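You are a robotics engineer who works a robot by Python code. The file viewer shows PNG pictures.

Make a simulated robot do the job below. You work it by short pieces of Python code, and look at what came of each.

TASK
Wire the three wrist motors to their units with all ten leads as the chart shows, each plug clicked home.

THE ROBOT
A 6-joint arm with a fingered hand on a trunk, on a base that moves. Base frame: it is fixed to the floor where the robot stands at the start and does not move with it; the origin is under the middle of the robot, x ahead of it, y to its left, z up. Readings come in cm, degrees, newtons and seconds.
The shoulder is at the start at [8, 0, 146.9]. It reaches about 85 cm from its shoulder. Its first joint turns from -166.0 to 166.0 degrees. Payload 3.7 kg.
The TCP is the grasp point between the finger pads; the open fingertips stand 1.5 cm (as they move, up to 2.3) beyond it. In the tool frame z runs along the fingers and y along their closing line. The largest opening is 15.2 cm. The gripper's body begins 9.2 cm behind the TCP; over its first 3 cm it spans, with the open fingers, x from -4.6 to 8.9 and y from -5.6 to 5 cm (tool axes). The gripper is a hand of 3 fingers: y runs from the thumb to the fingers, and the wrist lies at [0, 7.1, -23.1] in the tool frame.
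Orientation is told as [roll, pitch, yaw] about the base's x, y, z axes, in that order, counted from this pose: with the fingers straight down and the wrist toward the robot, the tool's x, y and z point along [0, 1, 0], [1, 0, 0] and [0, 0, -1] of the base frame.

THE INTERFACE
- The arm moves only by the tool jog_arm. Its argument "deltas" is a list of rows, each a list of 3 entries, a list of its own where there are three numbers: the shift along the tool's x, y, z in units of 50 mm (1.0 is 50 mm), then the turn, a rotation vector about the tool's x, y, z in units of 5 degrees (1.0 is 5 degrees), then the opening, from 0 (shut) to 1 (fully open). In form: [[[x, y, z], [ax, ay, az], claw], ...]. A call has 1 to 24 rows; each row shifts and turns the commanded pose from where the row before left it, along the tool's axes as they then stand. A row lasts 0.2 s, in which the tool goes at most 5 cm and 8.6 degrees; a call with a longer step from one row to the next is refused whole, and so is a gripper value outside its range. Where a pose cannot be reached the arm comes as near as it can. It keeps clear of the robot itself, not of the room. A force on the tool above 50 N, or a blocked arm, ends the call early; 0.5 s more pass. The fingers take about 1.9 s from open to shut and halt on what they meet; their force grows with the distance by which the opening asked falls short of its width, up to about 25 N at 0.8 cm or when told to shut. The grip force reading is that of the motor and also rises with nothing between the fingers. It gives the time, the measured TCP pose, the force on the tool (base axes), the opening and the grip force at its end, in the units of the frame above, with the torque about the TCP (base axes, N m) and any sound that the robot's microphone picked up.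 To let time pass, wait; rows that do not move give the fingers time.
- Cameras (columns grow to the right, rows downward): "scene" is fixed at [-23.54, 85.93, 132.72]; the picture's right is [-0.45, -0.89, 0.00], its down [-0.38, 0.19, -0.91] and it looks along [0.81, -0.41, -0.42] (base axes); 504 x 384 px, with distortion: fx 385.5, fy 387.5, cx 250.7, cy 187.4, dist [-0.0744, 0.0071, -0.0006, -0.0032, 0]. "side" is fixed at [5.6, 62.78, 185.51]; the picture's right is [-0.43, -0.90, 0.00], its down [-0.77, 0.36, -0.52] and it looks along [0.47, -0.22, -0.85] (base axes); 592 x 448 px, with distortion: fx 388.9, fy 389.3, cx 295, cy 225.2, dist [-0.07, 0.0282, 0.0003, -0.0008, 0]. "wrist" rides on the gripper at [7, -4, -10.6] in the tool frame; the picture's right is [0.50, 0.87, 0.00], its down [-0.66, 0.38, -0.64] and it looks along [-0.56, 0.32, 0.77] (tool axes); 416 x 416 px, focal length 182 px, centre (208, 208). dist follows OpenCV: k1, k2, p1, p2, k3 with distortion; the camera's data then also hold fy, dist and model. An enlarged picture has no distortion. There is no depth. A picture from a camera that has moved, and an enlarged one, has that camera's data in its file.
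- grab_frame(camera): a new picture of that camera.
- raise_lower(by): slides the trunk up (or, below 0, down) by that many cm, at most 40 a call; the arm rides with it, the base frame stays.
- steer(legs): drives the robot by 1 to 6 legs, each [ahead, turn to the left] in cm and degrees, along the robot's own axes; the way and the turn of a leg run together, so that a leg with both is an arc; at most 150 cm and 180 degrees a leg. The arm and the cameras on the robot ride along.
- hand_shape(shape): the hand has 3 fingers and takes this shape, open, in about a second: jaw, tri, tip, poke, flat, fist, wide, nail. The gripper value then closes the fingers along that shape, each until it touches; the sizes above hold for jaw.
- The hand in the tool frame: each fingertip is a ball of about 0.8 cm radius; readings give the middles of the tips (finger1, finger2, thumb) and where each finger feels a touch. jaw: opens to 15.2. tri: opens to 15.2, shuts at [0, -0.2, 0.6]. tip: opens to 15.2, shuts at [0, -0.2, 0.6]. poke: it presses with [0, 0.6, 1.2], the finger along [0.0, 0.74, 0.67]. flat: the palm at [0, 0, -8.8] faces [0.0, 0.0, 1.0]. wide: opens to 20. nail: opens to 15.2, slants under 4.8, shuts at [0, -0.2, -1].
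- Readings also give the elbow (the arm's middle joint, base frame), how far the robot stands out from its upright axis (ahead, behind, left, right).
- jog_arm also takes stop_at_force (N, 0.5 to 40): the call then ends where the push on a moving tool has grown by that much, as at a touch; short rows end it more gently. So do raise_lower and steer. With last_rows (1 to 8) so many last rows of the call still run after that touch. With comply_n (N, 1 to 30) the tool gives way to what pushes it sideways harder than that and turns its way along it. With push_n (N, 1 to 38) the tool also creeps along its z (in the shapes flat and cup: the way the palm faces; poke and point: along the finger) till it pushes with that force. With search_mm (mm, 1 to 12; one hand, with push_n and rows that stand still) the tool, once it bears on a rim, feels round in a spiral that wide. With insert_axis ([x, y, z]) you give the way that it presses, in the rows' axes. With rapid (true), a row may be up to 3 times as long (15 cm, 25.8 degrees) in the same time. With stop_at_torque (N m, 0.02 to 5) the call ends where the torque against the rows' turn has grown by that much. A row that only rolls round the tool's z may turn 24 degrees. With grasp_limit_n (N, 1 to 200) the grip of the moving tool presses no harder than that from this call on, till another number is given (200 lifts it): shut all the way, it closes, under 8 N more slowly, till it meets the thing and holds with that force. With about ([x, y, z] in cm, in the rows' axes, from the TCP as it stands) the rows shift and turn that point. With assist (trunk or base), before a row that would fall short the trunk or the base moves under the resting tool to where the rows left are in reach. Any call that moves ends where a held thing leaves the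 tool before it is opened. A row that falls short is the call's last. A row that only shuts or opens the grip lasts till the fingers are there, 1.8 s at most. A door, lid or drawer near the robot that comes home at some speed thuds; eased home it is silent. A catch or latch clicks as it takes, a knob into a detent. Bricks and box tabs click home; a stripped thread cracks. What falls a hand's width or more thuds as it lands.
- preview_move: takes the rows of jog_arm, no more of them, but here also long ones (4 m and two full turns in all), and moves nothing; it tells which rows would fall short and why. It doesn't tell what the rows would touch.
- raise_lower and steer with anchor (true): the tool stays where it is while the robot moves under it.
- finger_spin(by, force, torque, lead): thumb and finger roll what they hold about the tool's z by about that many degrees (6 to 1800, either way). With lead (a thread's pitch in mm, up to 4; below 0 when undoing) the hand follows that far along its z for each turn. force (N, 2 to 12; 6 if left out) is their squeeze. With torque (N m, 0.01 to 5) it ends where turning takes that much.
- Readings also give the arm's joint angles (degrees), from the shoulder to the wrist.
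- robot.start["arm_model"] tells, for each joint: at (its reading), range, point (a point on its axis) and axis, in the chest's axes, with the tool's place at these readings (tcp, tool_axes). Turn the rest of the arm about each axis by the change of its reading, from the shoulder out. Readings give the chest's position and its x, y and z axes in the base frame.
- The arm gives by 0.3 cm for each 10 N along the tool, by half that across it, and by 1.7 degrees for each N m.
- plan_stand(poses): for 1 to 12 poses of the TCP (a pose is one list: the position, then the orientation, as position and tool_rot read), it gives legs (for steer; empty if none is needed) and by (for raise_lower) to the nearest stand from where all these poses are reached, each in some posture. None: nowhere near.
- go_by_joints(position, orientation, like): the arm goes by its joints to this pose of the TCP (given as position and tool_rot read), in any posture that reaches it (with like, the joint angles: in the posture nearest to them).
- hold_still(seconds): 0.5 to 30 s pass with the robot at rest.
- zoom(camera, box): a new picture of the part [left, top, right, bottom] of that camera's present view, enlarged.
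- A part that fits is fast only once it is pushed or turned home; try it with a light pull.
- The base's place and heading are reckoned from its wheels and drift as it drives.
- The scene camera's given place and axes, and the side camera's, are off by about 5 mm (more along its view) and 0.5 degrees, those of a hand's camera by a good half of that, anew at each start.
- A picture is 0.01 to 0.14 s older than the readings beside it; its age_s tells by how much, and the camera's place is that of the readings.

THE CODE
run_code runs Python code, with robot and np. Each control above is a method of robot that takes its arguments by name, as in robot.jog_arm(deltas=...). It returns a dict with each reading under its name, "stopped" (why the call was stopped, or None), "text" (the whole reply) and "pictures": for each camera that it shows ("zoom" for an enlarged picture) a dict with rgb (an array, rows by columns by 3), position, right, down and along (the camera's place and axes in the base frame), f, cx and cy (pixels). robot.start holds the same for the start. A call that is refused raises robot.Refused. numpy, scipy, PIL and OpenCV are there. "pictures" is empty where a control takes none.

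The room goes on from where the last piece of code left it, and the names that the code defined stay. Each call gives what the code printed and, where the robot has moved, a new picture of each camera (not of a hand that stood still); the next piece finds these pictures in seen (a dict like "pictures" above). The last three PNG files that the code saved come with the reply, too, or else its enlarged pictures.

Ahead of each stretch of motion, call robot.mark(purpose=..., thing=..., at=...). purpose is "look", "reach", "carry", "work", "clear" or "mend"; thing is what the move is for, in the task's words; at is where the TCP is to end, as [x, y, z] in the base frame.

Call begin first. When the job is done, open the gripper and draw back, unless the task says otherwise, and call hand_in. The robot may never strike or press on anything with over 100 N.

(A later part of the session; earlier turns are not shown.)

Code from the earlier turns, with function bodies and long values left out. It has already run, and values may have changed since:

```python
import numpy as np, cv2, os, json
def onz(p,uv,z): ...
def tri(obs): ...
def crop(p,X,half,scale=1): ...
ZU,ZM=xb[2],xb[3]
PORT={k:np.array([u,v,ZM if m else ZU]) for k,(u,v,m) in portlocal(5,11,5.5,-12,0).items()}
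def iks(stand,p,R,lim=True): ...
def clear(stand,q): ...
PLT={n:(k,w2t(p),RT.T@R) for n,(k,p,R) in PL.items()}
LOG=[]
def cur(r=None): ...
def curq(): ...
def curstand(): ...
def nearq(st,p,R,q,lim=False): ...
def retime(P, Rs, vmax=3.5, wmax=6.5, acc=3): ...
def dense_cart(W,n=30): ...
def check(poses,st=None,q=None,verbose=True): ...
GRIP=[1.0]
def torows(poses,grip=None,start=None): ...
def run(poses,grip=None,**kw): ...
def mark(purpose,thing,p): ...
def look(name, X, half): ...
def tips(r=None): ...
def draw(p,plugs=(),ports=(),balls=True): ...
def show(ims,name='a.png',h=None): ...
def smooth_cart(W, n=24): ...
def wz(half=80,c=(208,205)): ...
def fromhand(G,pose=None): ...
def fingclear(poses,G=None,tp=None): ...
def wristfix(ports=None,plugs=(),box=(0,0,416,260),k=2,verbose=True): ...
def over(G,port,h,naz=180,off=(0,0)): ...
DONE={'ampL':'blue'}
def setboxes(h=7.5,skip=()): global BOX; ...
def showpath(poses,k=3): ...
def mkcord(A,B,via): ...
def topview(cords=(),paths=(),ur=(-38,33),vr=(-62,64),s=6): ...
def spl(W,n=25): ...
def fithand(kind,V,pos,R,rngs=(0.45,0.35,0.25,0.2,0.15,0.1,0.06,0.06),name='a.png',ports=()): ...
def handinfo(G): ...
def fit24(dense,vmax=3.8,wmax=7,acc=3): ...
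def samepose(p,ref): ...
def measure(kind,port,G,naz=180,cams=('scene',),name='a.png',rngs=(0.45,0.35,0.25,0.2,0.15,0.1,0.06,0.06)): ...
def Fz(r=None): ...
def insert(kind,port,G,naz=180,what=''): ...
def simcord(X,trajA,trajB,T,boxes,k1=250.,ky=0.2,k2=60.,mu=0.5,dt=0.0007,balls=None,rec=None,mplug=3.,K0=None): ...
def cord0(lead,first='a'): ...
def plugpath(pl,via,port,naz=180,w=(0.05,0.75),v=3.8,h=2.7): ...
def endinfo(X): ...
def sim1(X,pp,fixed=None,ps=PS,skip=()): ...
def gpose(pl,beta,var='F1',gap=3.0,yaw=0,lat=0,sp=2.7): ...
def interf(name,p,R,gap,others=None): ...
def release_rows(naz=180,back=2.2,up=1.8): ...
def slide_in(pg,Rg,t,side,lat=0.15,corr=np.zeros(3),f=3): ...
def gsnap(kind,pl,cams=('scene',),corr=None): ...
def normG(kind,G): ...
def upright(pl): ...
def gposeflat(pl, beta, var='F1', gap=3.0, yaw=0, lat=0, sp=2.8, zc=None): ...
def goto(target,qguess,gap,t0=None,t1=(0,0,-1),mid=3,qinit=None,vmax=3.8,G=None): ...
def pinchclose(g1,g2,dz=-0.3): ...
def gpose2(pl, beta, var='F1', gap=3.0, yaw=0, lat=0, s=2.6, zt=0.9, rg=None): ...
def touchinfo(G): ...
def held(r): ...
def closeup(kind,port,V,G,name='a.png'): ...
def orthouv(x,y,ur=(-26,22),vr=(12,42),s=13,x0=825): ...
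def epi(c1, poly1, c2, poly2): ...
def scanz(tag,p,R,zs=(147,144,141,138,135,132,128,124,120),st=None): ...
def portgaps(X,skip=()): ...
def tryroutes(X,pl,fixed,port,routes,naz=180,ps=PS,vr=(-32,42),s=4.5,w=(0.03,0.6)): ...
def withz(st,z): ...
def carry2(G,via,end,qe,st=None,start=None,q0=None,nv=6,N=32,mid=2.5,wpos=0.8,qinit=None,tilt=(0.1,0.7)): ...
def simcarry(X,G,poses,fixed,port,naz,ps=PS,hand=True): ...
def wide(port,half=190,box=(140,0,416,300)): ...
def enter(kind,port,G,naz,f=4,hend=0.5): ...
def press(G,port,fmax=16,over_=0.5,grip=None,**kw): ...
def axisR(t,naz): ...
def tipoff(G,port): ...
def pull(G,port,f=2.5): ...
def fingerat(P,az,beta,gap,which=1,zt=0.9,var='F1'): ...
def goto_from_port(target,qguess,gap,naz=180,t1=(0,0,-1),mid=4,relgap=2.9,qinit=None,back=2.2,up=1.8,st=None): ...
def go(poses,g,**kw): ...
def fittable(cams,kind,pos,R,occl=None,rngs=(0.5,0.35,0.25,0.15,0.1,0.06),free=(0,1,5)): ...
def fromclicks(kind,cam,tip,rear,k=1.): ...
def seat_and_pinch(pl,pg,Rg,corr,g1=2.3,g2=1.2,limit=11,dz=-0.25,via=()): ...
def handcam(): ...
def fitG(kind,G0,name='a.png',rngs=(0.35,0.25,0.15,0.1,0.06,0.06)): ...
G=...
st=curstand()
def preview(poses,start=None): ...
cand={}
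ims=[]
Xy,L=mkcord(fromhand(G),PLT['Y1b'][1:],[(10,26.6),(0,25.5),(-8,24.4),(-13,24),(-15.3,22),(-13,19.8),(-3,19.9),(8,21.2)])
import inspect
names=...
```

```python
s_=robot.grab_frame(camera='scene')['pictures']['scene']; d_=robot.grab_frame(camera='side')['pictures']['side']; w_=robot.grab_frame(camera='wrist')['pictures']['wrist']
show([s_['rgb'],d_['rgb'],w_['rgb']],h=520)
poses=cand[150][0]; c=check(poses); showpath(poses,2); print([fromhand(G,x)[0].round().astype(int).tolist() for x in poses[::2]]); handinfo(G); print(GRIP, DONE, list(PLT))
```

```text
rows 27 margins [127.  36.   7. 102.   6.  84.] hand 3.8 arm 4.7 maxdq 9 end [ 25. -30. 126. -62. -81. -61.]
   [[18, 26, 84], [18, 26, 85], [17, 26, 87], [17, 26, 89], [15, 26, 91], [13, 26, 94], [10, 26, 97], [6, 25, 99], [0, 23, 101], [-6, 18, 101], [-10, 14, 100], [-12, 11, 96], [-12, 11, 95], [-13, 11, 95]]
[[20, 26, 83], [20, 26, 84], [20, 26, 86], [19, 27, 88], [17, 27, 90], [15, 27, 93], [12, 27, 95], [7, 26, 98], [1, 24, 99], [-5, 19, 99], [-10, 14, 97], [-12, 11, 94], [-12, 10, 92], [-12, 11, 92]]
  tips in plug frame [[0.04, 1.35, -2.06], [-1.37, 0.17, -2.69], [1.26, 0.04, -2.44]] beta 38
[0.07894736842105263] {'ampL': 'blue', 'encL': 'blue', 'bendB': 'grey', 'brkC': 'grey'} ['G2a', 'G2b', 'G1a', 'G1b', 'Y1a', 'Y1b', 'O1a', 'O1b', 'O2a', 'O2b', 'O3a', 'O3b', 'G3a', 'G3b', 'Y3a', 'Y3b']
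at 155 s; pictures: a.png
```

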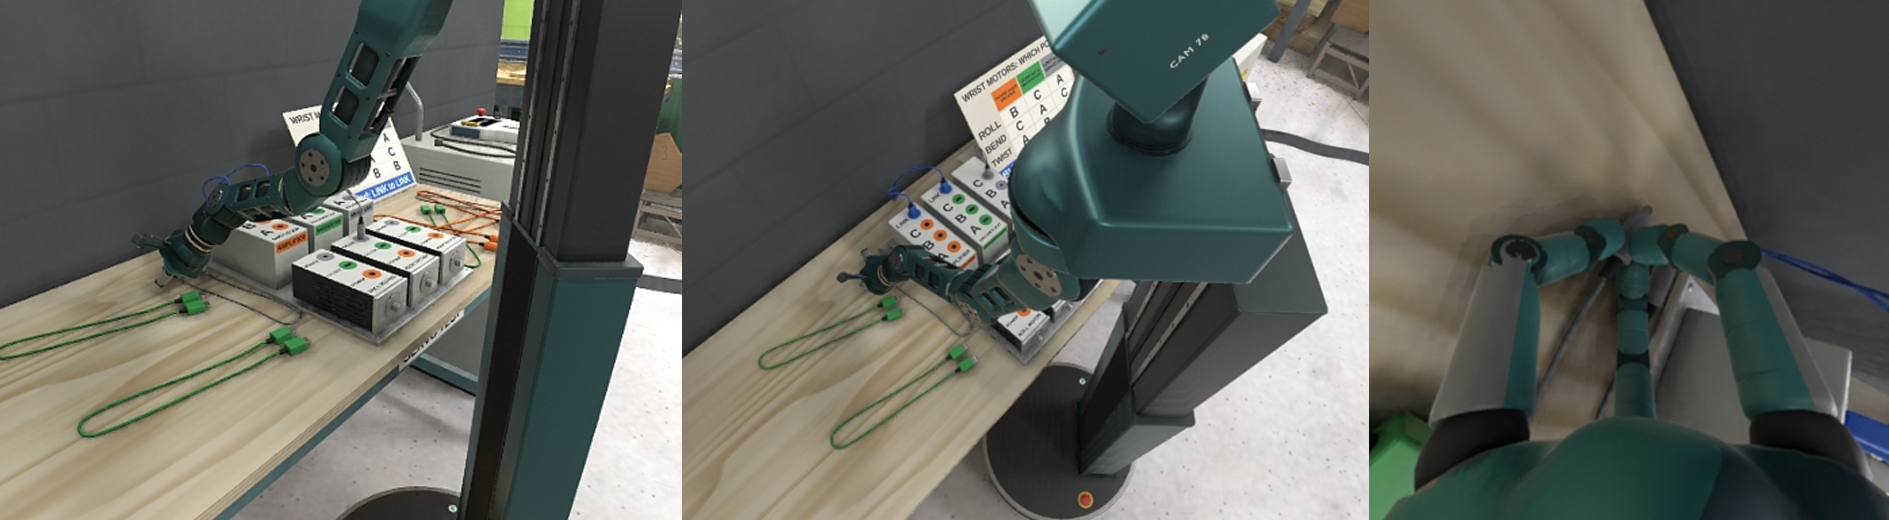

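```python
poses=cand[150][0]
mark('carry','grey lead plug to ROLL motor BRAKE port',poses[-1][0])
r=run(poses[:3])
if held(r):
    r=run(poses[3:])
    print(r['fingertips'],r.get('touch'))
    if held(r):
        G,V=measure('grey','rollB',G,150); G=normG('grey',G); handinfo(G); touchinfo(G)
```

```text
t=156.0 tcp [17.62 25.75 85.11] F [ 0.2 -0.4  0.1] gap 1.98 ff 10.7 q [ 37  19  57  31 -53  26] zc 143.4 | touch: [[0.13, 0.08, 0.83], [-0.95, 0.25, 0.38], [-0.32, -1.06, 0.43]] ; joints allow a turn about the tool's z of: [100.0, -180.0]
   left [0.17 0.14 0.25] 0.31
t=161.1 tcp [-12.01  10.71  94.88] F [ 1.1 -0.2 -0.9] gap 1.97 ff 11.4 q [ 29 -22 126 -58 -93 -71] zc 143.37 | touch: [[-0.04, 0.01, 0.73], [-0.96, 0.18, 0.35], [-0.3, -1.01, 0.47]] ; out of reach, approached as far as the arm can: row 23 (row 23: the arm would meet the robot's body; short by 0.6 cm and 6.0 degrees) ; joints allow a turn about the tool's z of: [40.0, 0.0]
   left [-0.86  0.72 -0.2 ] 10.98
[[0.4, 0.2, -0.02], [-1.36, 0.7, 0.35], [0.04, -1.62, 0.49]] [[-0.04, 0.01, 0.73], [-0.96, 0.18, 0.35], [-0.3, -1.01, 0.47]]
cam fix [ 0.03 -0.18 -0.2   0.01 -0.49  0.23] res 0.007 n 352
  fit moved [-0.16 -0.04 -0.01] [ 4.5 -2.5  0.1] res 0.007
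  true-reading [ 0.09 -0.13 -0.1 ] plug-port [ 0.75 -0.73  2.3 ] tilt/yaw [ 2.1  1.  -8.3]
  tips in plug frame [[0.06, 1.35, -2.44], [-1.27, 0.12, -2.87], [1.43, 0.01, -2.62]] beta 33
  touches in plug frame [[-0.03, 0.55, -2.07], [-0.62, 0.17, -2.8], [0.73, 0.05, -2.66]]
at 161 s; pictures: scene, wrist, side, a.png
```

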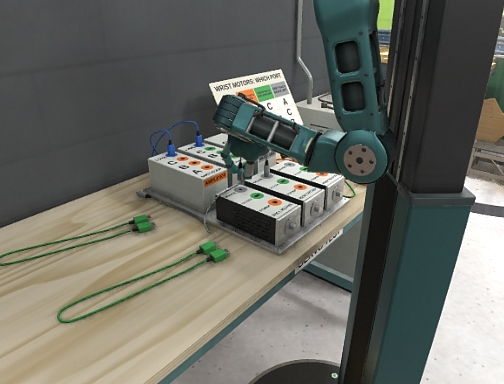

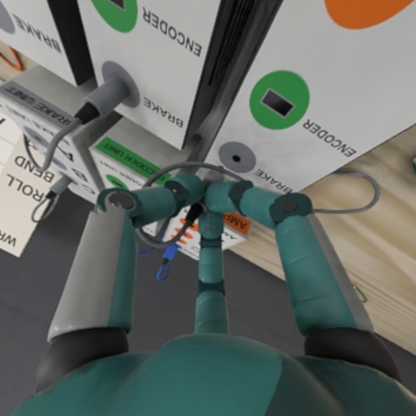

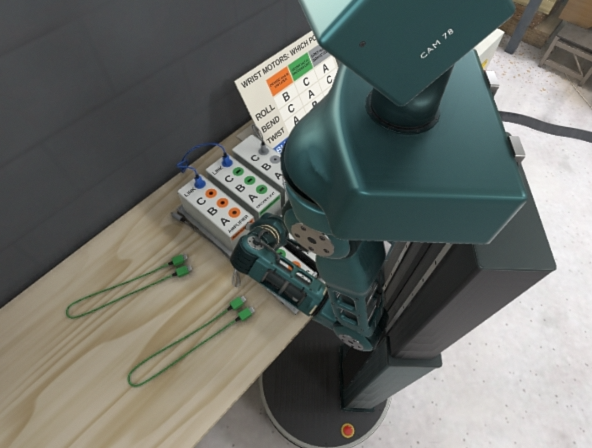

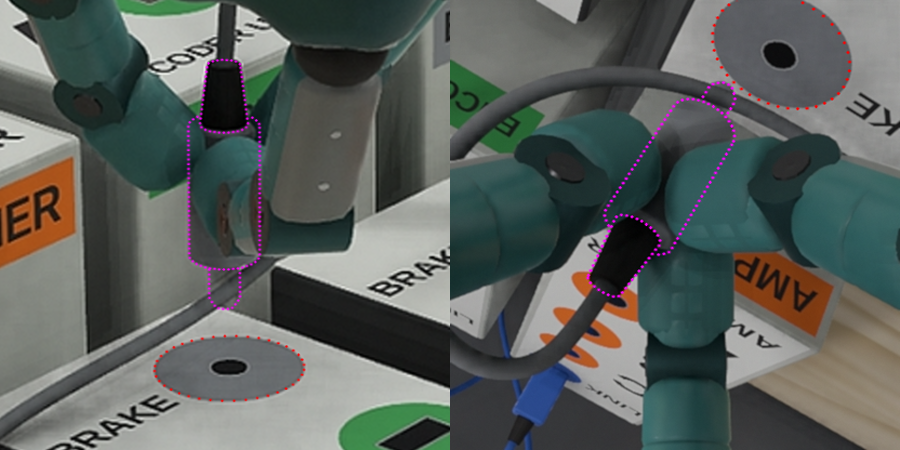

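```python
PLT_Y1a=PLT.pop('Y1a')
st=curstand()
for naz in (120,130,135,140,145,150,160,170,180):
    p,R=over(G,'rollB',2.3,naz); q=nearq(st,p,R,curq()); p0,R0=over(G,'rollB',-0.3,naz); q0=nearq(st,p0,R0,curq())
    poses=retime(*dense_cart([cur(),(p,R)]),vmax=1,wmax=5,acc=1)+[over(G,'rollB',h,naz) for h in (1.5,0.5,-0.4)]
    print(naz,q.round(),q0.round()); preview(poses)
Cb,Wb=wide('rollB')
```

```text
120 [  21.  -11.  117.  -65. -120.  -57.] [  21.  -12.  111.  -62. -117.  -51.]
   preview: would fall short: row 5 (row 5: joint 5 at its end (1 is at the shoulder); short by 0.3 cm and 5.0 degrees; the last pose is in reach with the trunk moved by -45.0 cm; with assist the robot looks for a place from which the rows are in reach)
130 [  20.  -16.  121.  -64. -111.  -61.] [  20.  -17.  115.  -62. -108.  -55.]
   preview: every row is in reach
135 [  21.  -19.  123.  -63. -106.  -63.] [  21.  -19.  117.  -62. -103.  -57.]
   preview: every row is in reach
140 [  22.  -22.  124.  -62. -100.  -65.] [ 22. -22. 119. -61. -98. -60.]
   preview: would fall short: row 1, 2, 3, 4, 5 (row 1: the arm would meet the robot's body; short by 0.5 cm and 2.0 degrees; the last pose is in reach with the trunk moved by -10.0 cm; with assist the robot looks for a place from which the rows are in reach)
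145 [ 24. -24. 126. -61. -94. -67.] [ 24. -24. 121. -61. -91. -62.]
   preview: would fall short: row 1, 2, 3, 4, 5 (row 1: the arm would meet the robot's body; short by 0.6 cm and 1.0 degrees; the last pose is in reach with the trunk moved by -55.0 cm; with assist the robot looks for a place from which the rows are in reach)
150 [ 26. -27. 127. -59. -87. -70.] [ 26. -27. 122. -60. -84. -65.]
   preview: would fall short: row 1, 2, 3, 4, 5 (row 1: the arm would meet the robot's body; short by 0.6 cm and 3.0 degrees; the last pose is in reach with the trunk moved by -55.0 cm; with assist the robot looks for a place from which the rows are in reach)
160 [ 35. -31. 130. -55. -71. -78.] [ 35. -31. 124. -56. -68. -73.]
   preview: would fall short: row 1, 2, 3, 4, 5, 6, 7 (row 1: the arm would meet the robot's body; short by 0.3 cm and 4.0 degrees; no clear posture reaches the last pose from here; it does with the base 10.0 cm ahead and 0.0 to the left; it does with the tool turned by [-7.0, 13.0, -4.0] degrees about the base axes; with assist the robot looks for a place from which the rows are in reach)
170 [ 48. -34. 131. -44. -52. -94.] [ 48. -34. 125. -47. -48. -89.]
   preview: would fall short: row 1, 2, 3, 4, 5, 6, 7, 8, 9 (row 1: the arm would meet the robot's body; short by 0.2 cm and 4.0 degrees; no clear posture reaches the last pose from here; it does with the base 10.0 cm ahead and 0.0 to the left; it does with the tool turned by [0.0, 15.0, 3.0] degrees about the base axes; with assist the robot looks for a place from which the rows are in reach)
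180 [  65.  -34.  131.  -17.  -38. -127.] [  65.  -34.  125.  -19.  -32. -124.]
   preview: would fall short: row 1, 2, 3, 4, 5, 6, 7, 8, 9, 10, 11 (row 1: the arm would meet the robot's body; short by 0.1 cm and 5.0 degrees; another posture of the arm reaches the last pose; with assist the robot looks for a place from which the rows are in reach)
at 161 s; pictures: scene, wrist, side, a.png
```

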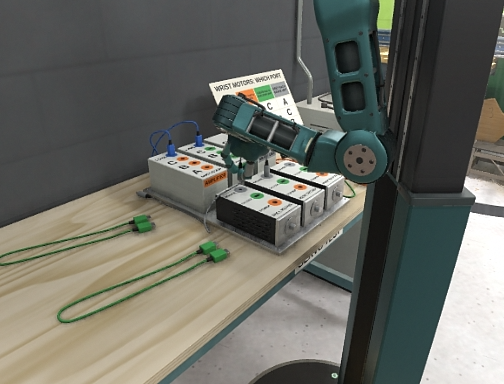

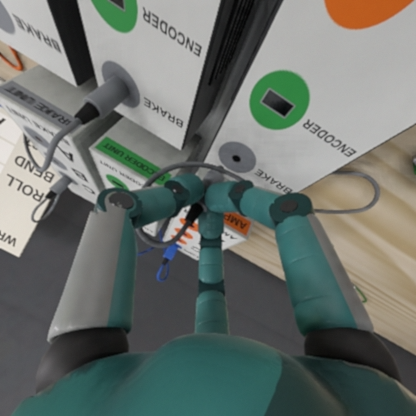

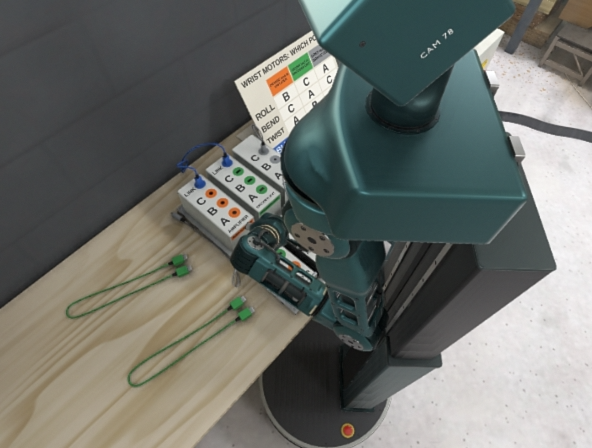

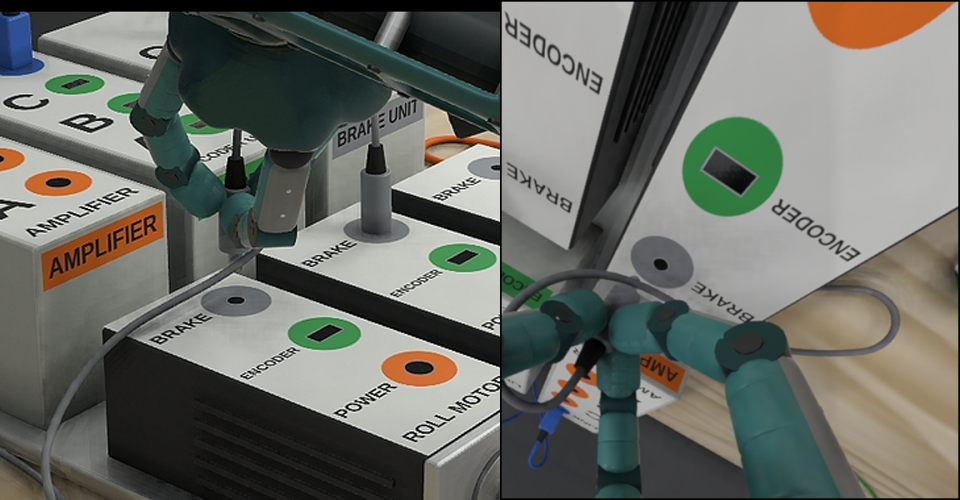

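```python
print(Cb['rgb'].shape,Wb['rgb'].shape)
Wc=samepose(Wb,V['wrist'])
ks=Cb['rgb'].shape[0]/500; kw=Wb['rgb'].shape[0]/500
a=np.array([(255,252),(225,268),(200,283),(175,297),(150,312),(125,330),(100,352),(70,390),(50,430)])*ks
b=(np.array([(502,298),(540,277),(580,272),(620,281),(660,297),(690,312),(760,322)])-[500,0])*kw
o=epi(Cb,a,Wc,b); print(o)
A=crop(look('scene',PORT['rollB']+[0,0,2],4),PORT['rollB']+[0,0,2],70,3.5); B=crop(wz(40,(215,175)),PORT['rollB']+[0.7,-0.7,1.6],200,1.2)
show([draw(A,[('grey',*fromhand(G))],['rollB'],False),B['rgb']],h=500)
```

```text
(500, 500, 3) (600, 552, 3)
[[-13.13802163  10.8573853   92.76207442]
 [-11.4342225   11.06531045  91.44585582]
 [ -9.95157892  11.24603551  90.25539371]
 [ -8.44616872  11.42980067  89.07359619]
 [ -6.88636534  11.6200012   87.82152581]
 [ -5.23541802  11.82051597  86.41326776]
 [ -4.03426437  12.56635909  85.17805066]
 [ -7.58706153  18.03920709  86.41381395]
 [ -7.98195697  19.95373656  85.34943519]]
at 161 s; pictures: a.png
```

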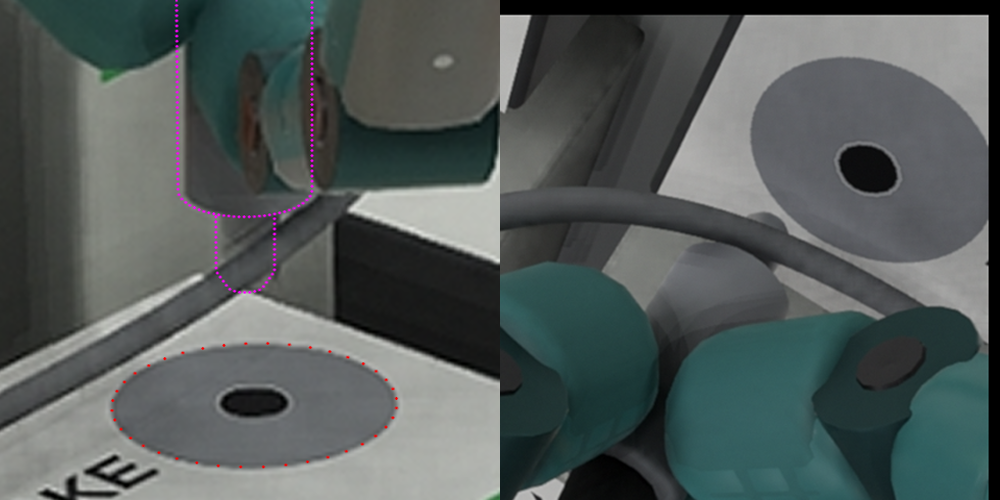

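```python
Bc=samepose(B,V['wrist']); ka=A['rgb'].shape[0]/500; kb=B['rgb'].shape[0]/500
a=np.array([(345,200),(300,222),(246,256),(200,288),(150,320),(100,350),(50,379),(0,408)])*ka
b=(np.array([(500,208),(560,202),(620,203),(680,213),(740,231),(800,256),(860,285),(910,312)])-[500,0])*kb
D2=spl(b,40); pin=fromhand(G)[0]; print(pin.round(2),A['position'],Bc['position'])
for uv in a:
    e=[tri([(A,uv),(Bc,x)]) for x in D2]; j=int(np.argmin([x[1][0] for x in e])); print(uv.round(),j,len(D2),e[j][0].round(2),round(e[j][1][0],3),(e[j][0]-pin).round(2))
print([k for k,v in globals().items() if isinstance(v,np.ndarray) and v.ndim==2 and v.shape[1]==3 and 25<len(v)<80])
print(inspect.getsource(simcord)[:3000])
```

```text
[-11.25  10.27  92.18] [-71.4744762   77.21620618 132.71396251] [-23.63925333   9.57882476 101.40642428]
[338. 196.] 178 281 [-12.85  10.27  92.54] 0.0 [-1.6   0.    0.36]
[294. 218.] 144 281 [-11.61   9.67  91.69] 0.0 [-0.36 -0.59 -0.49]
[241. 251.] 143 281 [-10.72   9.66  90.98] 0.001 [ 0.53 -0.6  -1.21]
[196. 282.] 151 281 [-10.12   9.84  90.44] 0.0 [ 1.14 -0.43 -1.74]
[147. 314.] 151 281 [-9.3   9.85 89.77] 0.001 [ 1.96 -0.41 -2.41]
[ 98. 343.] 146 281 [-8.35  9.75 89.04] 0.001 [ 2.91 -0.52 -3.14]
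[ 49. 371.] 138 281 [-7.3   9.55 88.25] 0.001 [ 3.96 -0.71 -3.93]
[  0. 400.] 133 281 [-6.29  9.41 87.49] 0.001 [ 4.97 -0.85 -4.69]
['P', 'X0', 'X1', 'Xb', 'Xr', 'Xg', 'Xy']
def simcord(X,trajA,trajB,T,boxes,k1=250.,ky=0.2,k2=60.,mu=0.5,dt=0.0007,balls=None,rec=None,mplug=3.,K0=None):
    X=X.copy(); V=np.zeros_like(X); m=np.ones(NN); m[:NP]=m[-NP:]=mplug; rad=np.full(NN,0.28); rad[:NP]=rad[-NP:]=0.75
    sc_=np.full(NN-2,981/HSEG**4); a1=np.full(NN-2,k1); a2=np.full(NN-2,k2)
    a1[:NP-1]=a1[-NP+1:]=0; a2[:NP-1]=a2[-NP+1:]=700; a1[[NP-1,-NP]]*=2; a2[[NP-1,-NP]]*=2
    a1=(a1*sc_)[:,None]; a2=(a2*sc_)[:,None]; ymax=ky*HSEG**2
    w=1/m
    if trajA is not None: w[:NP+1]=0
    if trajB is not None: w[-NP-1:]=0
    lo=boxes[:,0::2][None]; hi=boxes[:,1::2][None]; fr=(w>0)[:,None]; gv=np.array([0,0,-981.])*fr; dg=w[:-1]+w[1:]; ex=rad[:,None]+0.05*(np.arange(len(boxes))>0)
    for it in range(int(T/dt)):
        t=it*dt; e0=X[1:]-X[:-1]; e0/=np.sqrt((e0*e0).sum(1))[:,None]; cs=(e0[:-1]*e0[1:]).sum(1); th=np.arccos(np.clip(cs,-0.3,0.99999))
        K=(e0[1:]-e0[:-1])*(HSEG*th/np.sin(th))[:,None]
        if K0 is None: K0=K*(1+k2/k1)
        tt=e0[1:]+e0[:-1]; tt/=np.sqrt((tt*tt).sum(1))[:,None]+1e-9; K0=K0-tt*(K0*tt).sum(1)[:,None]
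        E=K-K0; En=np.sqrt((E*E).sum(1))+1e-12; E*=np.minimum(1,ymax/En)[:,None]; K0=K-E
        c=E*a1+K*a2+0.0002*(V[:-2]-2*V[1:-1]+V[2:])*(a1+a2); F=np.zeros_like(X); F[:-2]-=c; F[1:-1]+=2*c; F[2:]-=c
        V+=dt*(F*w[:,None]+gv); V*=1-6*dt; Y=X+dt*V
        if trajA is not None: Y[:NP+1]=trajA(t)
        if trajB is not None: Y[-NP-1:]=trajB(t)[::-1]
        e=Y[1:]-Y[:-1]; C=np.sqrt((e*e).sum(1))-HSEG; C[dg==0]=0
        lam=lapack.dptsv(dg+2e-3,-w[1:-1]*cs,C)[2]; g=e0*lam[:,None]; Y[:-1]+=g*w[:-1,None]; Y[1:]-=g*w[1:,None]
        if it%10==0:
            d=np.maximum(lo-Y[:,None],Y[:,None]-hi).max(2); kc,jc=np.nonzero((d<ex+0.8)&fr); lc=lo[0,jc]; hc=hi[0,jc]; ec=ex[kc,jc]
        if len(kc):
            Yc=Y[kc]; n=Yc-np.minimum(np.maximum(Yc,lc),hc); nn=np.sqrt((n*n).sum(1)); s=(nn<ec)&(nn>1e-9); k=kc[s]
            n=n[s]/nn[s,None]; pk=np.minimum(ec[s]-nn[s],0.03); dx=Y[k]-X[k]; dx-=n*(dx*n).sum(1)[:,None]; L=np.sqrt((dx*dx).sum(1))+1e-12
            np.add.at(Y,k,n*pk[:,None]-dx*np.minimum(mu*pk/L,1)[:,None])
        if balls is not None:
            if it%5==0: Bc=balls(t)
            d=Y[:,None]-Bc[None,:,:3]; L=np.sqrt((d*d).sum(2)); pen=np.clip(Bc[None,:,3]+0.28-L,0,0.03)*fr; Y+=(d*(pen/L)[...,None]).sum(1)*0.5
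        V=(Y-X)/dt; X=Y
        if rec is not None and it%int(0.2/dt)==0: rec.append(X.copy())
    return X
at 161 s; pictures: none, as the robot has not moved
```

```python
naz=132
W=[cur(),over(G,'rollB',5.0,136,off=(0.6,-0.6)),over(G,'rollB',5.8,naz,off=(-1.2,0))]
poses=retime(*smooth_cart(W),vmax=1.2,wmax=4,acc=2); check(poses)
if preview(poses):
    mark('carry','grey lead plug to ROLL motor BRAKE port (shake its cord off the pin)',poses[-1][0])
    r=run(poses); Cb,Wb=wide('rollB')
```

```text
rows 6 margins [136.  44.  17.  98.   2. 101.] hand 10.1 arm 16.7 maxdq 5 end [  19.  -18.  130.  -66. -113.  -68.]
   preview: every row is in reach
t=163.0 tcp [-13.96  11.68  98.32] F [-0.   0.2 -0.3] gap 1.96 ff 11.9 q [  19  -19  130  -66 -113  -68] zc 143.51 | touch: [[-0.11, 0.07, 0.57], [-0.99, 0.23, 0.39], [-0.23, -1.0, 0.52]] ; joints allow a turn about the tool's z of: [0.0, -10.0]
   left [0.09 0.02 0.03] 0.16
at 163 s; pictures: scene, wrist, side, a.png
```

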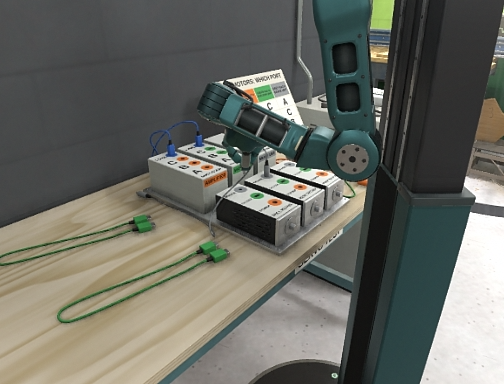

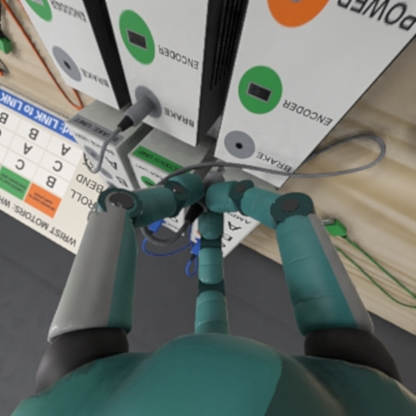

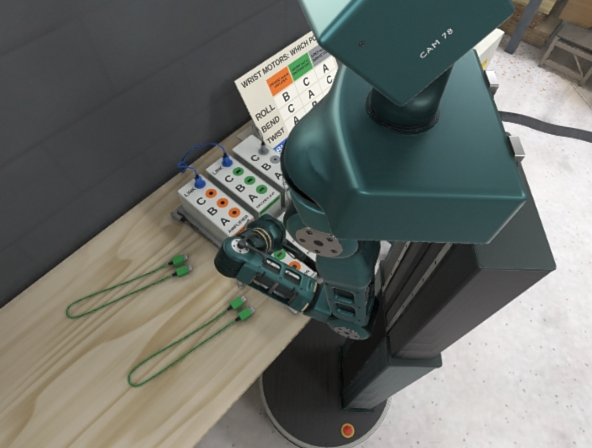

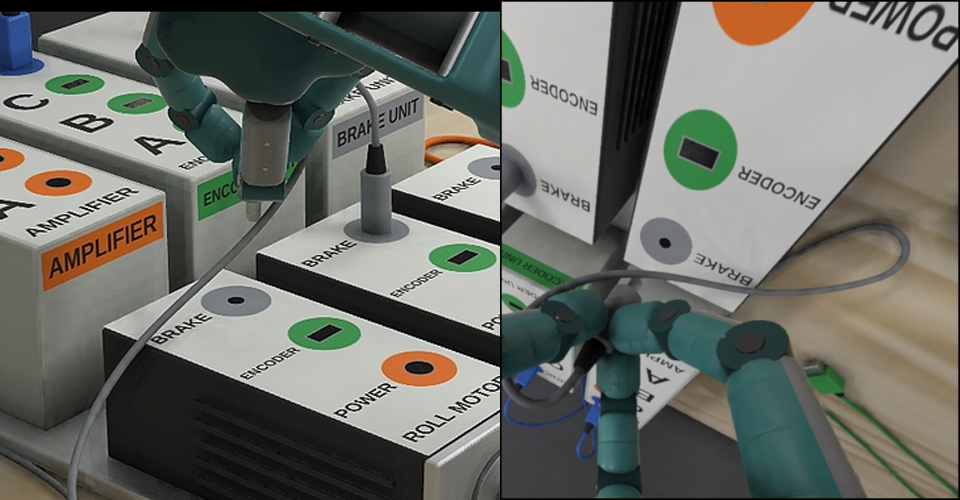

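```python
pin=fromhand(G)[0]
A=crop(look('scene',pin+[0,0,-1],6),pin+[0,0,-1],125,2); B=wz(52,(205,185)); S=crop(look('side',pin+[0,3,-1],10),pin+[0,3,-1],125,2)
show([draw(A,[('grey',*fromhand(G))],['rollB'],False),draw(B,[('grey',*fromhand(G))],['rollB'],False),S['rgb']],h=500); print(pin,B['position'],B['rgb'].shape,A['rgb'].shape)
```

```text
[-13.28285776  10.97925819  95.6575273 ] [-25.59517758  13.10658546 104.80457702] (416, 416, 3) (500, 500, 3)
at 163 s; pictures: a.png
```

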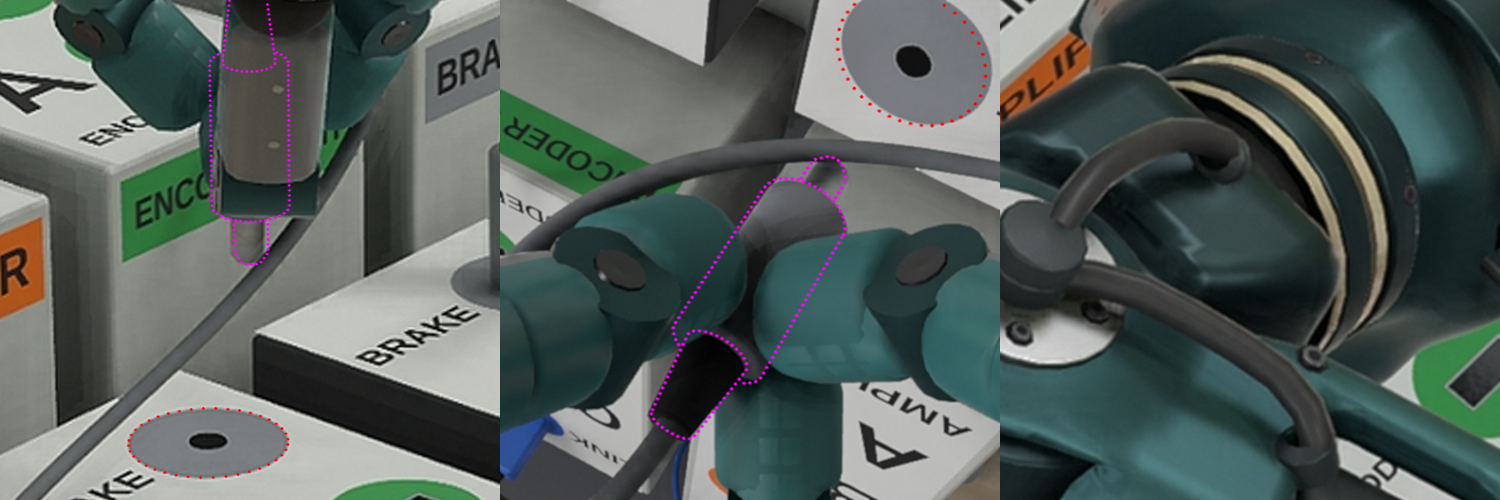

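```python
for nz,off in((133,-1.2),(134,-1.0),(134,-0.6),(135,-0.3)):
    poses=retime(*dense_cart([cur(),over(G,'rollB',7.5,nz,off=(off,0))]),vmax=0.8,wmax=4,acc=1); c=check(poses)
    if c['m']>0.7 and preview(poses): break
else: poses=None
if poses:
    r=run(poses); pin=fromhand(G)[0]
    A=crop(look('scene',pin+[0,0,-2],7),pin+[0,0,-2],150,500/300); B=wz(70,(205,185))
    show([draw(A,[('grey',*fromhand(G))],['rollB'],False),draw(B,[('grey',*fromhand(G))],['rollB'],False)],h=500)
```

```text
rows 3 margins [145.  48.  14.  97.   1. 100.] hand 13.5 arm 17.1 maxdq 2 end [  19.  -18.  133.  -67. -114.  -72.]
   preview: every row is in reach
t=164.1 tcp [-13.99  11.64 100.04] F [-0.3  0.4 -0.2] gap 2.0 ff 8.2 q [  19  -18  134  -67 -114  -72] zc 143.51 | touch: [[-0.12, 0.19, 0.69], [-0.97, 0.16, 0.35], [-0.37, -0.97, 0.54]] ; joints allow a turn about the tool's z of: [0.0, -10.0]
   left [0.1  0.04 0.01] 0.1
at 164 s; pictures: scene, wrist, side, a.png
```

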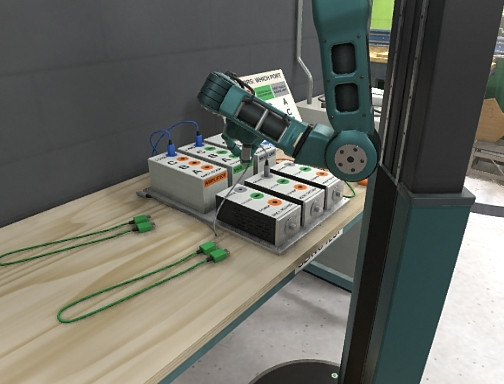

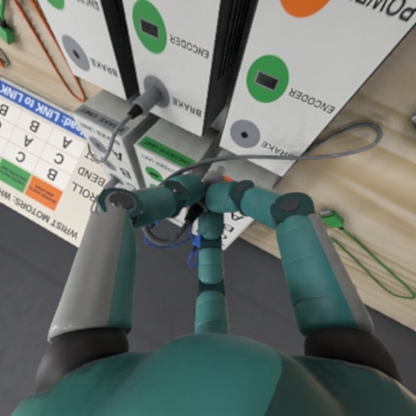

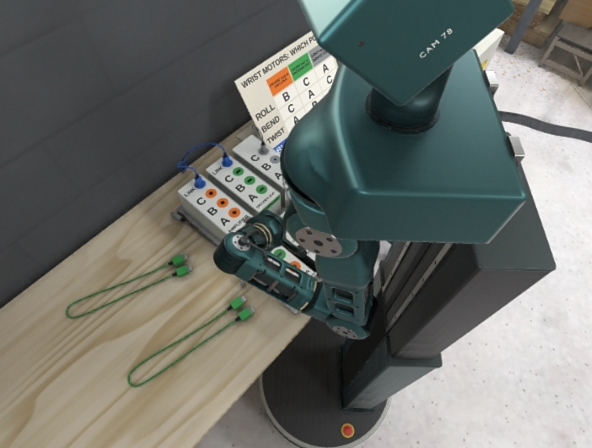

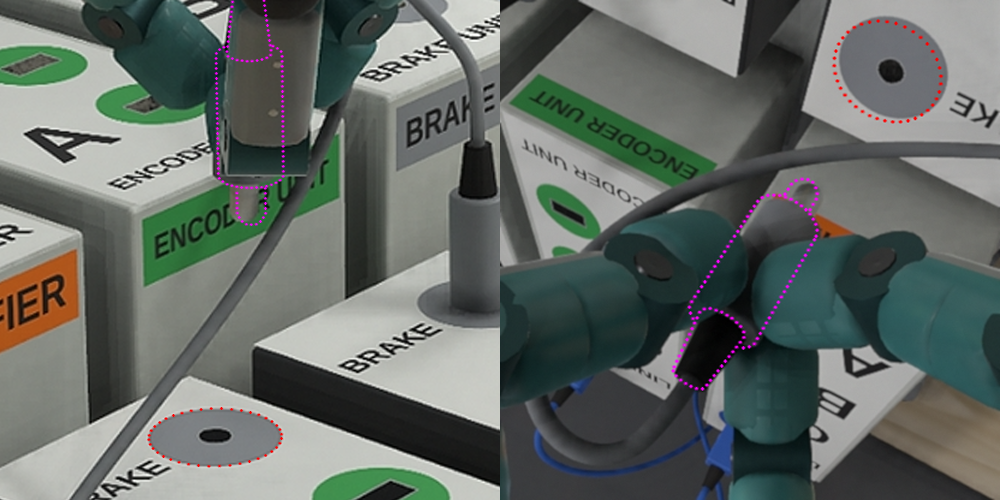

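```python
def cordtri(A,a,B,b,ref):
    D2=spl(np.array(b,float),40); out=[]
    for uv in a:
        e=[tri([(A,np.array(uv,float)),(B,x)]) for x in D2]; j=int(np.argmin([x[1][0] for x in e])); out.append(e[j][0]); print(np.round(uv),j,len(D2),e[j][0].round(2),round(e[j][1][0],3),(e[j][0]-ref).round(2))
    return np.array(out)
c_,wc_=wristfix(); Bc=samepose(B,wc_); kb=B['rgb'].shape[0]/500
a=np.array([(343,100),(322,150),(296,200),(265,248),(228,300),(193,350),(158,400),(121,450),(86,497)])
b=(np.array([(595,243),(640,210),(700,182),(760,165),(820,155),(880,150),(940,149),(998,152)])-[500,0])*kb
o=cordtri(A,a,Bc,b,pin)
G2_=fitG('grey',G)
```

```text
cam fix [ 0.07 -0.14 -0.08 -0.02 -0.44  0.2 ] res 0.004 n 241
[343 100] 63 281 [-14.45   8.76  98.99] 0.003 [-1.15 -2.2   1.61]
[322 150] 99 281 [-14.31   9.41  97.84] 0.003 [-1.01 -1.55  0.46]
[296 200] 135 281 [-14.13  10.2   96.71] 0.0 [-0.83 -0.76 -0.66]
[265 248] 166 281 [-13.76  10.97  95.58] 0.003 [-0.46  0.01 -1.79]
[228 300] 198 281 [-13.33  11.89  94.37] 0.001 [-0.03  0.93 -3.01]
[193 350] 233 281 [-13.18  13.05  93.38] 0.0 [ 0.12  2.09 -4.  ]
[158 400] 280 281 [-13.46  14.67  92.69] 0.005 [-0.16  3.72 -4.68]
[121 450] 280 281 [-12.23  14.85  91.11] 0.122 [ 1.07  3.9  -6.26]
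[ 86 497] 280 281 [-11.03  15.03  89.59] 0.233 [ 2.27  4.07 -7.79]
  tips in plug frame [[0.05, 1.38, -2.34], [-1.28, 0.14, -2.77], [1.43, 0.06, -2.56]] beta 34
  touches in plug frame [[-0.22, 0.62, -2.01], [-0.61, 0.18, -2.72], [0.66, 0.02, -2.56]]
   res 0.003
at 164 s; pictures: a.png
```

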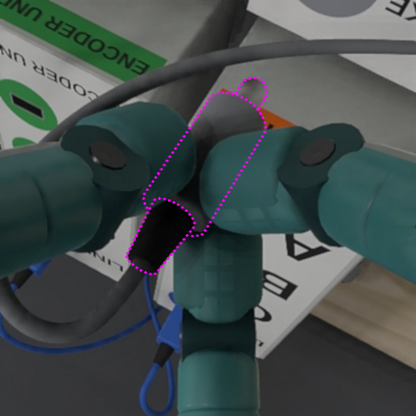

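```python
G=G2_; naz=132
W=[cur(),over(G,'rollB',5.8,naz,off=(0.3,0)),over(G,'rollB',3.6,naz,off=(1.9,0.1)),over(G,'rollB',1.65,naz,off=(1.9,0.1))]
poses=retime(*smooth_cart(W),vmax=1.2,wmax=4,acc=2); check(poses); print(fingclear(poses))
if preview(poses):
    mark('carry','grey lead plug to ROLL motor BRAKE port',over(G,'rollB',1.5,naz)[0])
    r=run(poses); G,V=measure('grey','rollB',G,naz); G=normG('grey',G); handinfo(G); touchinfo(G)
```

```text
rows 7 margins [143.  49.  16.  96.   1. 101.] hand 8.7 arm 15.0 maxdq 3 end [  21.  -14.  116.  -64. -109.  -61.]
2.73
   preview: every row is in reach
t=166.0 tcp [-10.71  11.83  94.08] F [ 0.1 -0.2 -0.2] gap 2.07 ff 5.3 q [  21  -14  116  -64 -108  -61] zc 143.51 | touch: [-, [-0.97, 0.17, 0.43], [-0.31, -1.12, 0.46]] ; joints allow a turn about the tool's z of: [10.0, -40.0]
   left [-0.07  0.    0.03] 0.35
cam fix [ 0.15 -0.12 -0.17 -0.02 -0.32  0.07] res 0.006 n 311
  fit moved [-0.02  0.17  0.04] [-1.8 -0.5  2. ] res 0.004
  true-reading [ 0.19 -0.11 -0.1 ] plug-port [2.08 0.14 1.48] tilt/yaw [ 1.8  0.7 -1.7]
  tips in plug frame [[0.08, 1.89, -1.84], [-1.26, 0.27, -2.78], [1.45, 0.14, -2.7]] beta 35
  touches in plug frame [None, [-0.56, 0.26, -2.77], [0.88, 0.17, -2.78]]
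at 166 s; pictures: scene, wrist, side, a.png
```

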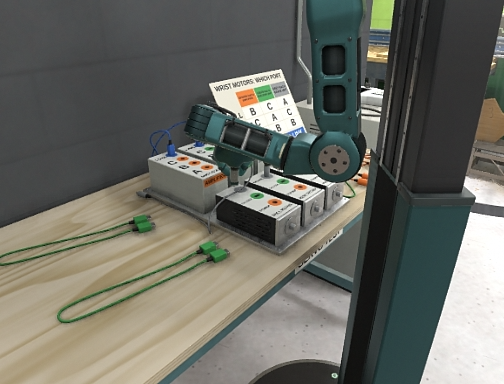

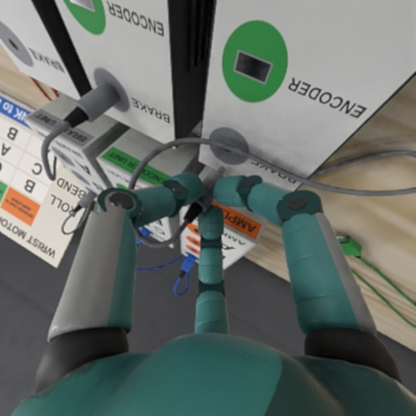

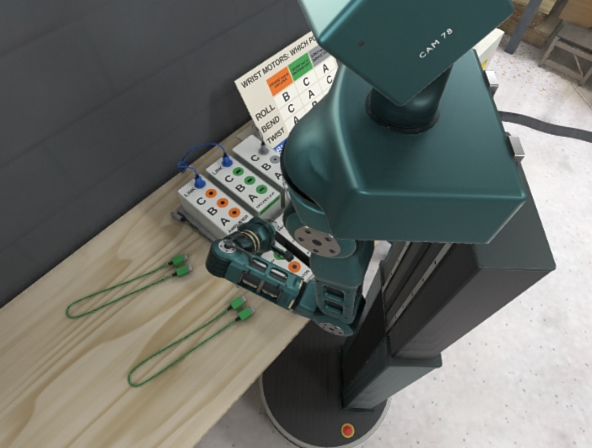

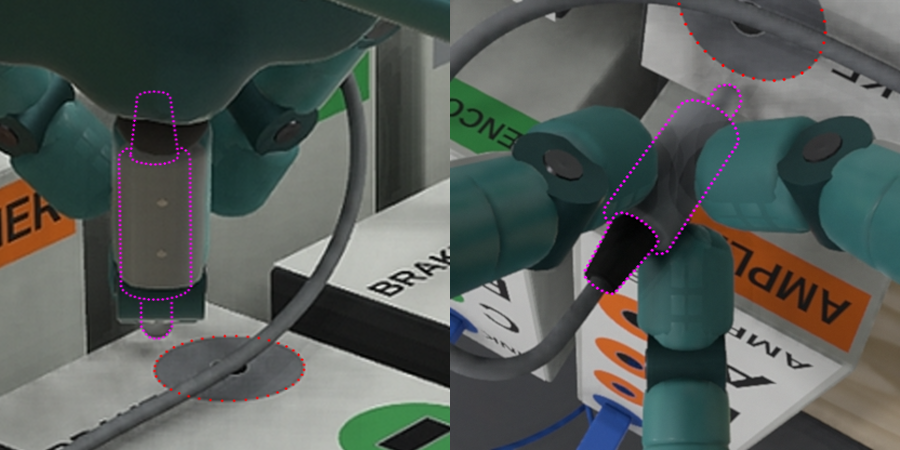

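```python
naz=130.5
poses=[over(G,'rollB',1.36,naz,off=(x,0)) for x in (1.4,0.3,-0.8,-1.6,-1.7)]+[over(G,'rollB',h,naz,off=(x,0)) for x,h in((-0.9,1.45),(-0.15,1.5),(0,1.5))]
check(poses)
if preview(poses):
    mark('work','brush the grey cord off the ROLL BRAKE port',poses[-1][0])
    r=run(poses); G,V=measure('grey','rollB',G,naz); G=normG('grey',G); handinfo(G); touchinfo(G)
```

```text
rows 8 margins [145.  47.  29.  98.   1. 114.] hand 8.4 arm 14.9 maxdq 3 end [  18.  -16.  117.  -66. -112.  -57.]
   preview: every row is in reach
t=168.1 tcp [-12.92  11.84  94.09] F [0.  0.3 0.5] gap 1.89 ff 4.8 q [  18  -16  117  -66 -113  -57] zc 143.51 | touch: [-, [-1.05, 0.23, 0.44], [-0.35, -0.99, 0.49]] ; joints allow a turn about the tool's z of: [0.0, -30.0]
   left [ 0.13 -0.04 -0.02] 0.21
cam fix [-0.01 -0.14 -0.18 -0.01 -0.34  0.1 ] res 0.005 n 267
  fit moved [-0.01  0.06 -0.16] [ 0.5  2.2 28.6] res 0.003
  true-reading [ 0.03 -0.12 -0.12] plug-port [-0.12 -0.04  1.57] tilt/yaw [ -1.7   1.  -28.7]
  tips in plug frame [[0.18, 1.86, -1.86], [-1.25, 0.25, -2.78], [1.51, 0.16, -2.6]] beta 35
  touches in plug frame [None, [-0.58, 0.29, -2.76], [0.82, 0.22, -2.66]]
at 168 s; pictures: scene, wrist, side, a.png
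```

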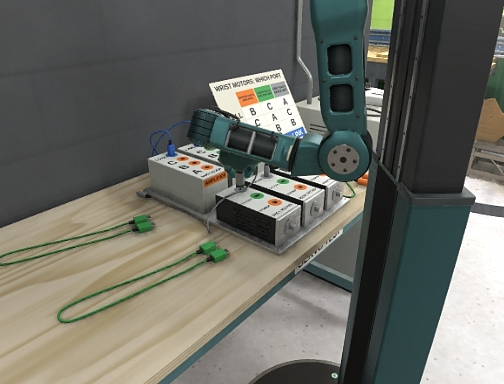

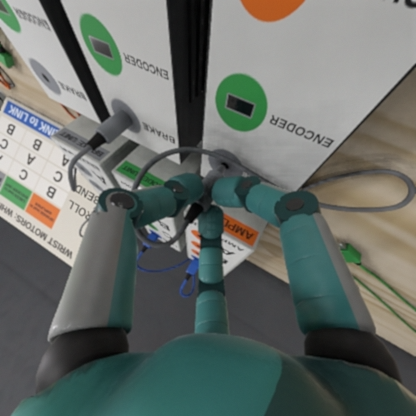

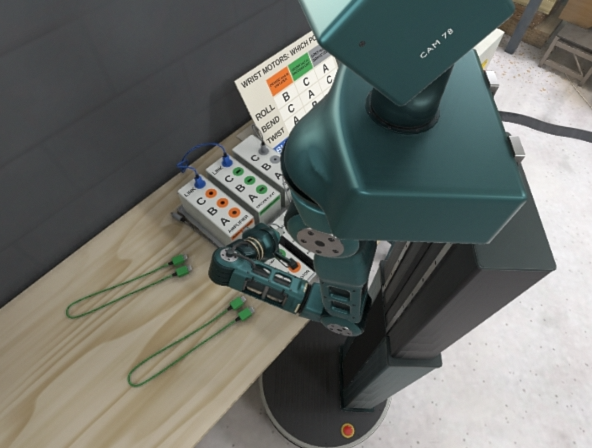

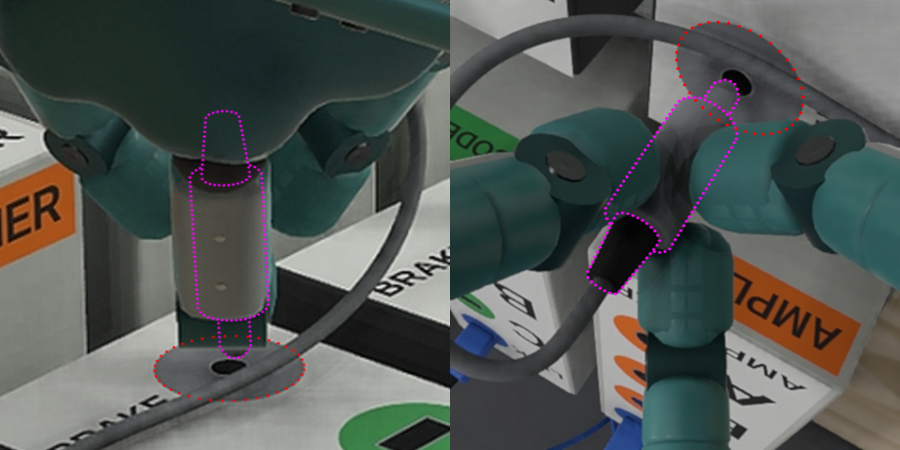

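```python
w=V['wrist']; kk=w['rgb'].shape[0]/450
for uv in[(700,33),(735,48),(760,63),(790,83),(820,102)]: print((onz(w,(np.array(uv)-[450,0])*kk,ZM+0.27)-PORT['rollB']).round(2))
for l in LOG:
    if 'position' not in l: continue
    p,R=cur(l)
    for n in('brkC','bendB'):
        if np.linalg.norm(p-PORT[n]-[0,0,3])<3.5:
            T=(tips(l)-PORT[n]); print(n,round(l['time'],1),'gap',l['finger_gap'],'ff',l['finger_force'],'Fz',l['force'][2],'tcp',(p-PORT[n]).round(2),'z',R[:,2].round(2),'tips',T.round(2).tolist(),'snap' in l['text'])
```

```text
[-1.24 -1.04  0.27]
[-1.29 -0.15  0.27]
[-1.21  0.5   0.27]
[-1.05  1.29  0.27]
[-0.92  2.07  0.27]
bendB 86.9 gap 1.89 ff 10.8 Fz -0.6 tcp [-0.92  0.23  5.09] z [ 0.56 -0.18 -0.81] tips [[-1.35, 0.4, 4.49], [0.36, 1.07, 5.14], [-0.47, -1.33, 5.14]] False
bendB 89.3 gap 1.9 ff 11.3 Fz -0.6 tcp [-0.86  0.24  3.3 ] z [ 0.53 -0.19 -0.82] tips [[-1.32, 0.44, 2.73], [0.4, 1.15, 3.36], [-0.42, -1.32, 3.33]] False
bendB 91.0 gap 1.91 ff 13.6 Fz 4.9 tcp [-0.96  0.15  2.75] z [ 0.51 -0.19 -0.84] tips [[-1.51, 0.25, 2.42], [0.31, 1.05, 2.78], [-0.62, -1.43, 2.77]] False
bendB 92.7 gap 2.01 ff 15.5 Fz 12.7 tcp [-0.89  0.26  2.13] z [ 0.52 -0.19 -0.84] tips [[-1.43, 0.36, 1.79], [0.39, 1.16, 2.17], [-0.55, -1.32, 2.16]] True
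bendB 94.2 gap 1.85 ff 11.2 Fz -8.4 tcp [-0.84  0.12  2.4 ] z [ 0.51 -0.18 -0.84] tips [[-1.19, 0.17, 1.87], [0.48, 0.99, 2.34], [-0.42, -1.4, 2.41]] False
brkC 120.7 gap 1.55 ff 4.5 Fz -1.1 tcp [-0.86  0.21  4.94] z [ 0.54 -0.22 -0.81] tips [[-1.24, 0.24, 4.41], [0.57, 1.24, 4.89], [-0.47, -1.31, 4.97]] False
brkC 123.7 gap 1.62 ff 6.2 Fz -0.6 tcp [-1.14  0.19  4.05] z [ 0.49 -0.17 -0.85] tips [[-1.56, 0.29, 3.53], [0.28, 1.24, 3.97], [-0.73, -1.32, 3.98]] False
brkC 125.4 gap 1.69 ff 12.6 Fz 3.0 tcp [-1.11  0.17  3.37] z [ 0.5  -0.18 -0.85] tips [[-1.45, 0.22, 3.11], [0.17, 1.09, 3.34], [-0.71, -1.35, 3.31]] False
brkC 127.5 gap 1.0 ff 5.4 Fz 4.0 tcp [-1.25  0.29  2.08] z [ 0.5  -0.17 -0.85] tips [[-1.5, 0.47, 1.53], [-0.29, 0.96, 2.08], [-0.9, -0.97, 1.96]] False
brkC 130.2 gap 3.69 ff 0.0 Fz -0.6 tcp [ 0.93 -0.41  3.33] z [ 0.04 -0.02 -1.  ] tips [[-1.61, 0.56, 2.48], [2.98, 1.29, 2.79], [1.36, -3.04, 2.82]] False
brkC 132.4 gap 1.89 ff 13.7 Fz -1.3 tcp [ 0.79 -0.34  4.01] z [ 0.05 -0.02 -1.  ] tips [[-0.26, 0.1, 3.61], [1.69, 0.43, 3.68], [1.02, -1.82, 3.52]] False
brkC 133.9 gap 1.76 ff 13.8 Fz -0.5 tcp [-0.24  0.25  4.35] z [ 0.3  -0.1  -0.95] tips [[-1.09, 0.43, 3.64], [0.72, 1.0, 4.2], [0.09, -1.25, 4.06]] False
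brkC 135.6 gap 1.8 ff 13.8 Fz 3.4 tcp [-0.31  0.08  3.89] z [ 0.27 -0.1  -0.96] tips [[-1.19, 0.36, 3.26], [0.65, 0.83, 3.71], [0.01, -1.43, 3.58]] False
brkC 137.9 gap 1.92 ff 21.8 Fz 10.0 tcp [-0.39  0.16  2.93] z [ 0.27 -0.1  -0.96] tips [[-1.24, 0.4, 2.43], [0.57, 0.91, 2.74], [-0.06, -1.4, 2.82]] True
brkC 139.4 gap 1.91 ff 21.7 Fz 0.5 tcp [-0.38  0.17  2.98] z [ 0.26 -0.1  -0.96] tips [[-1.23, 0.41, 2.48], [0.59, 0.92, 2.79], [-0.05, -1.39, 2.86]] False
brkC 140.7 gap 1.88 ff 22.3 Fz 0.6 tcp [-0.32  0.18  3.08] z [ 0.26 -0.1  -0.96] tips [[-1.15, 0.45, 2.35], [0.64, 0.93, 2.89], [0.0, -1.38, 2.96]] False
brkC 141.8 gap 3.32 ff 0.0 Fz 0.4 tcp [-0.39  0.15  3.22] z [ 0.27 -0.1  -0.96] tips [[-2.25, 0.8, 2.04], [1.29, 1.6, 3.08], [0.1, -2.23, 3.12]] False
at 168 s; pictures: none, as the robot has not moved
```

```python
Gm=G
# keep part of the earlier two-view estimate
G=(G[0]+G[1]@np.array([0,-0.03,0.08]),G[1])
mark('work','push grey plug into ROLL motor BRAKE port',over(G,'rollB',0,naz)[0])
ok=enter('grey','rollB',G,naz,f=3,hend=0.55)
G1_=fitG('grey',G); print((fromhand(G1_)[0]-PORT['rollB']).round(2),fromhand(G1_)[1][:,2].round(3))
```

```text
t=170.1 tcp [-12.86  11.79  93.28] F [-0.4 -0.1  2.1] gap 1.65 ff 7.3 q [  18  -18  117  -64 -109  -55] zc 143.51 | touch: [-, [-1.04, 0.25, 0.51], [-0.25, -1.07, 0.6]] ; joints allow a turn about the tool's z of: [10.0, -20.0] ; stopped in row 6: the force on the tool changed by as much as was asked; the commanded pose now lies on the row's line, as far along as the tool got
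   left [-0.05  0.02 -0.13] 0.34
   plug-port [ 0.05 -0.03  0.69]
  tips in plug frame [[0.05, 1.54, -2.21], [-1.3, 0.3, -2.73], [1.34, 0.16, -2.62]] beta 37
  touches in plug frame [None, [-0.66, 0.23, -2.73], [0.87, 0.13, -2.55]]
   res 0.005
[-0.12  0.01  0.74] [-0.025  0.004 -1.   ]
at 170 s; pictures: scene, wrist, side, a.png
```

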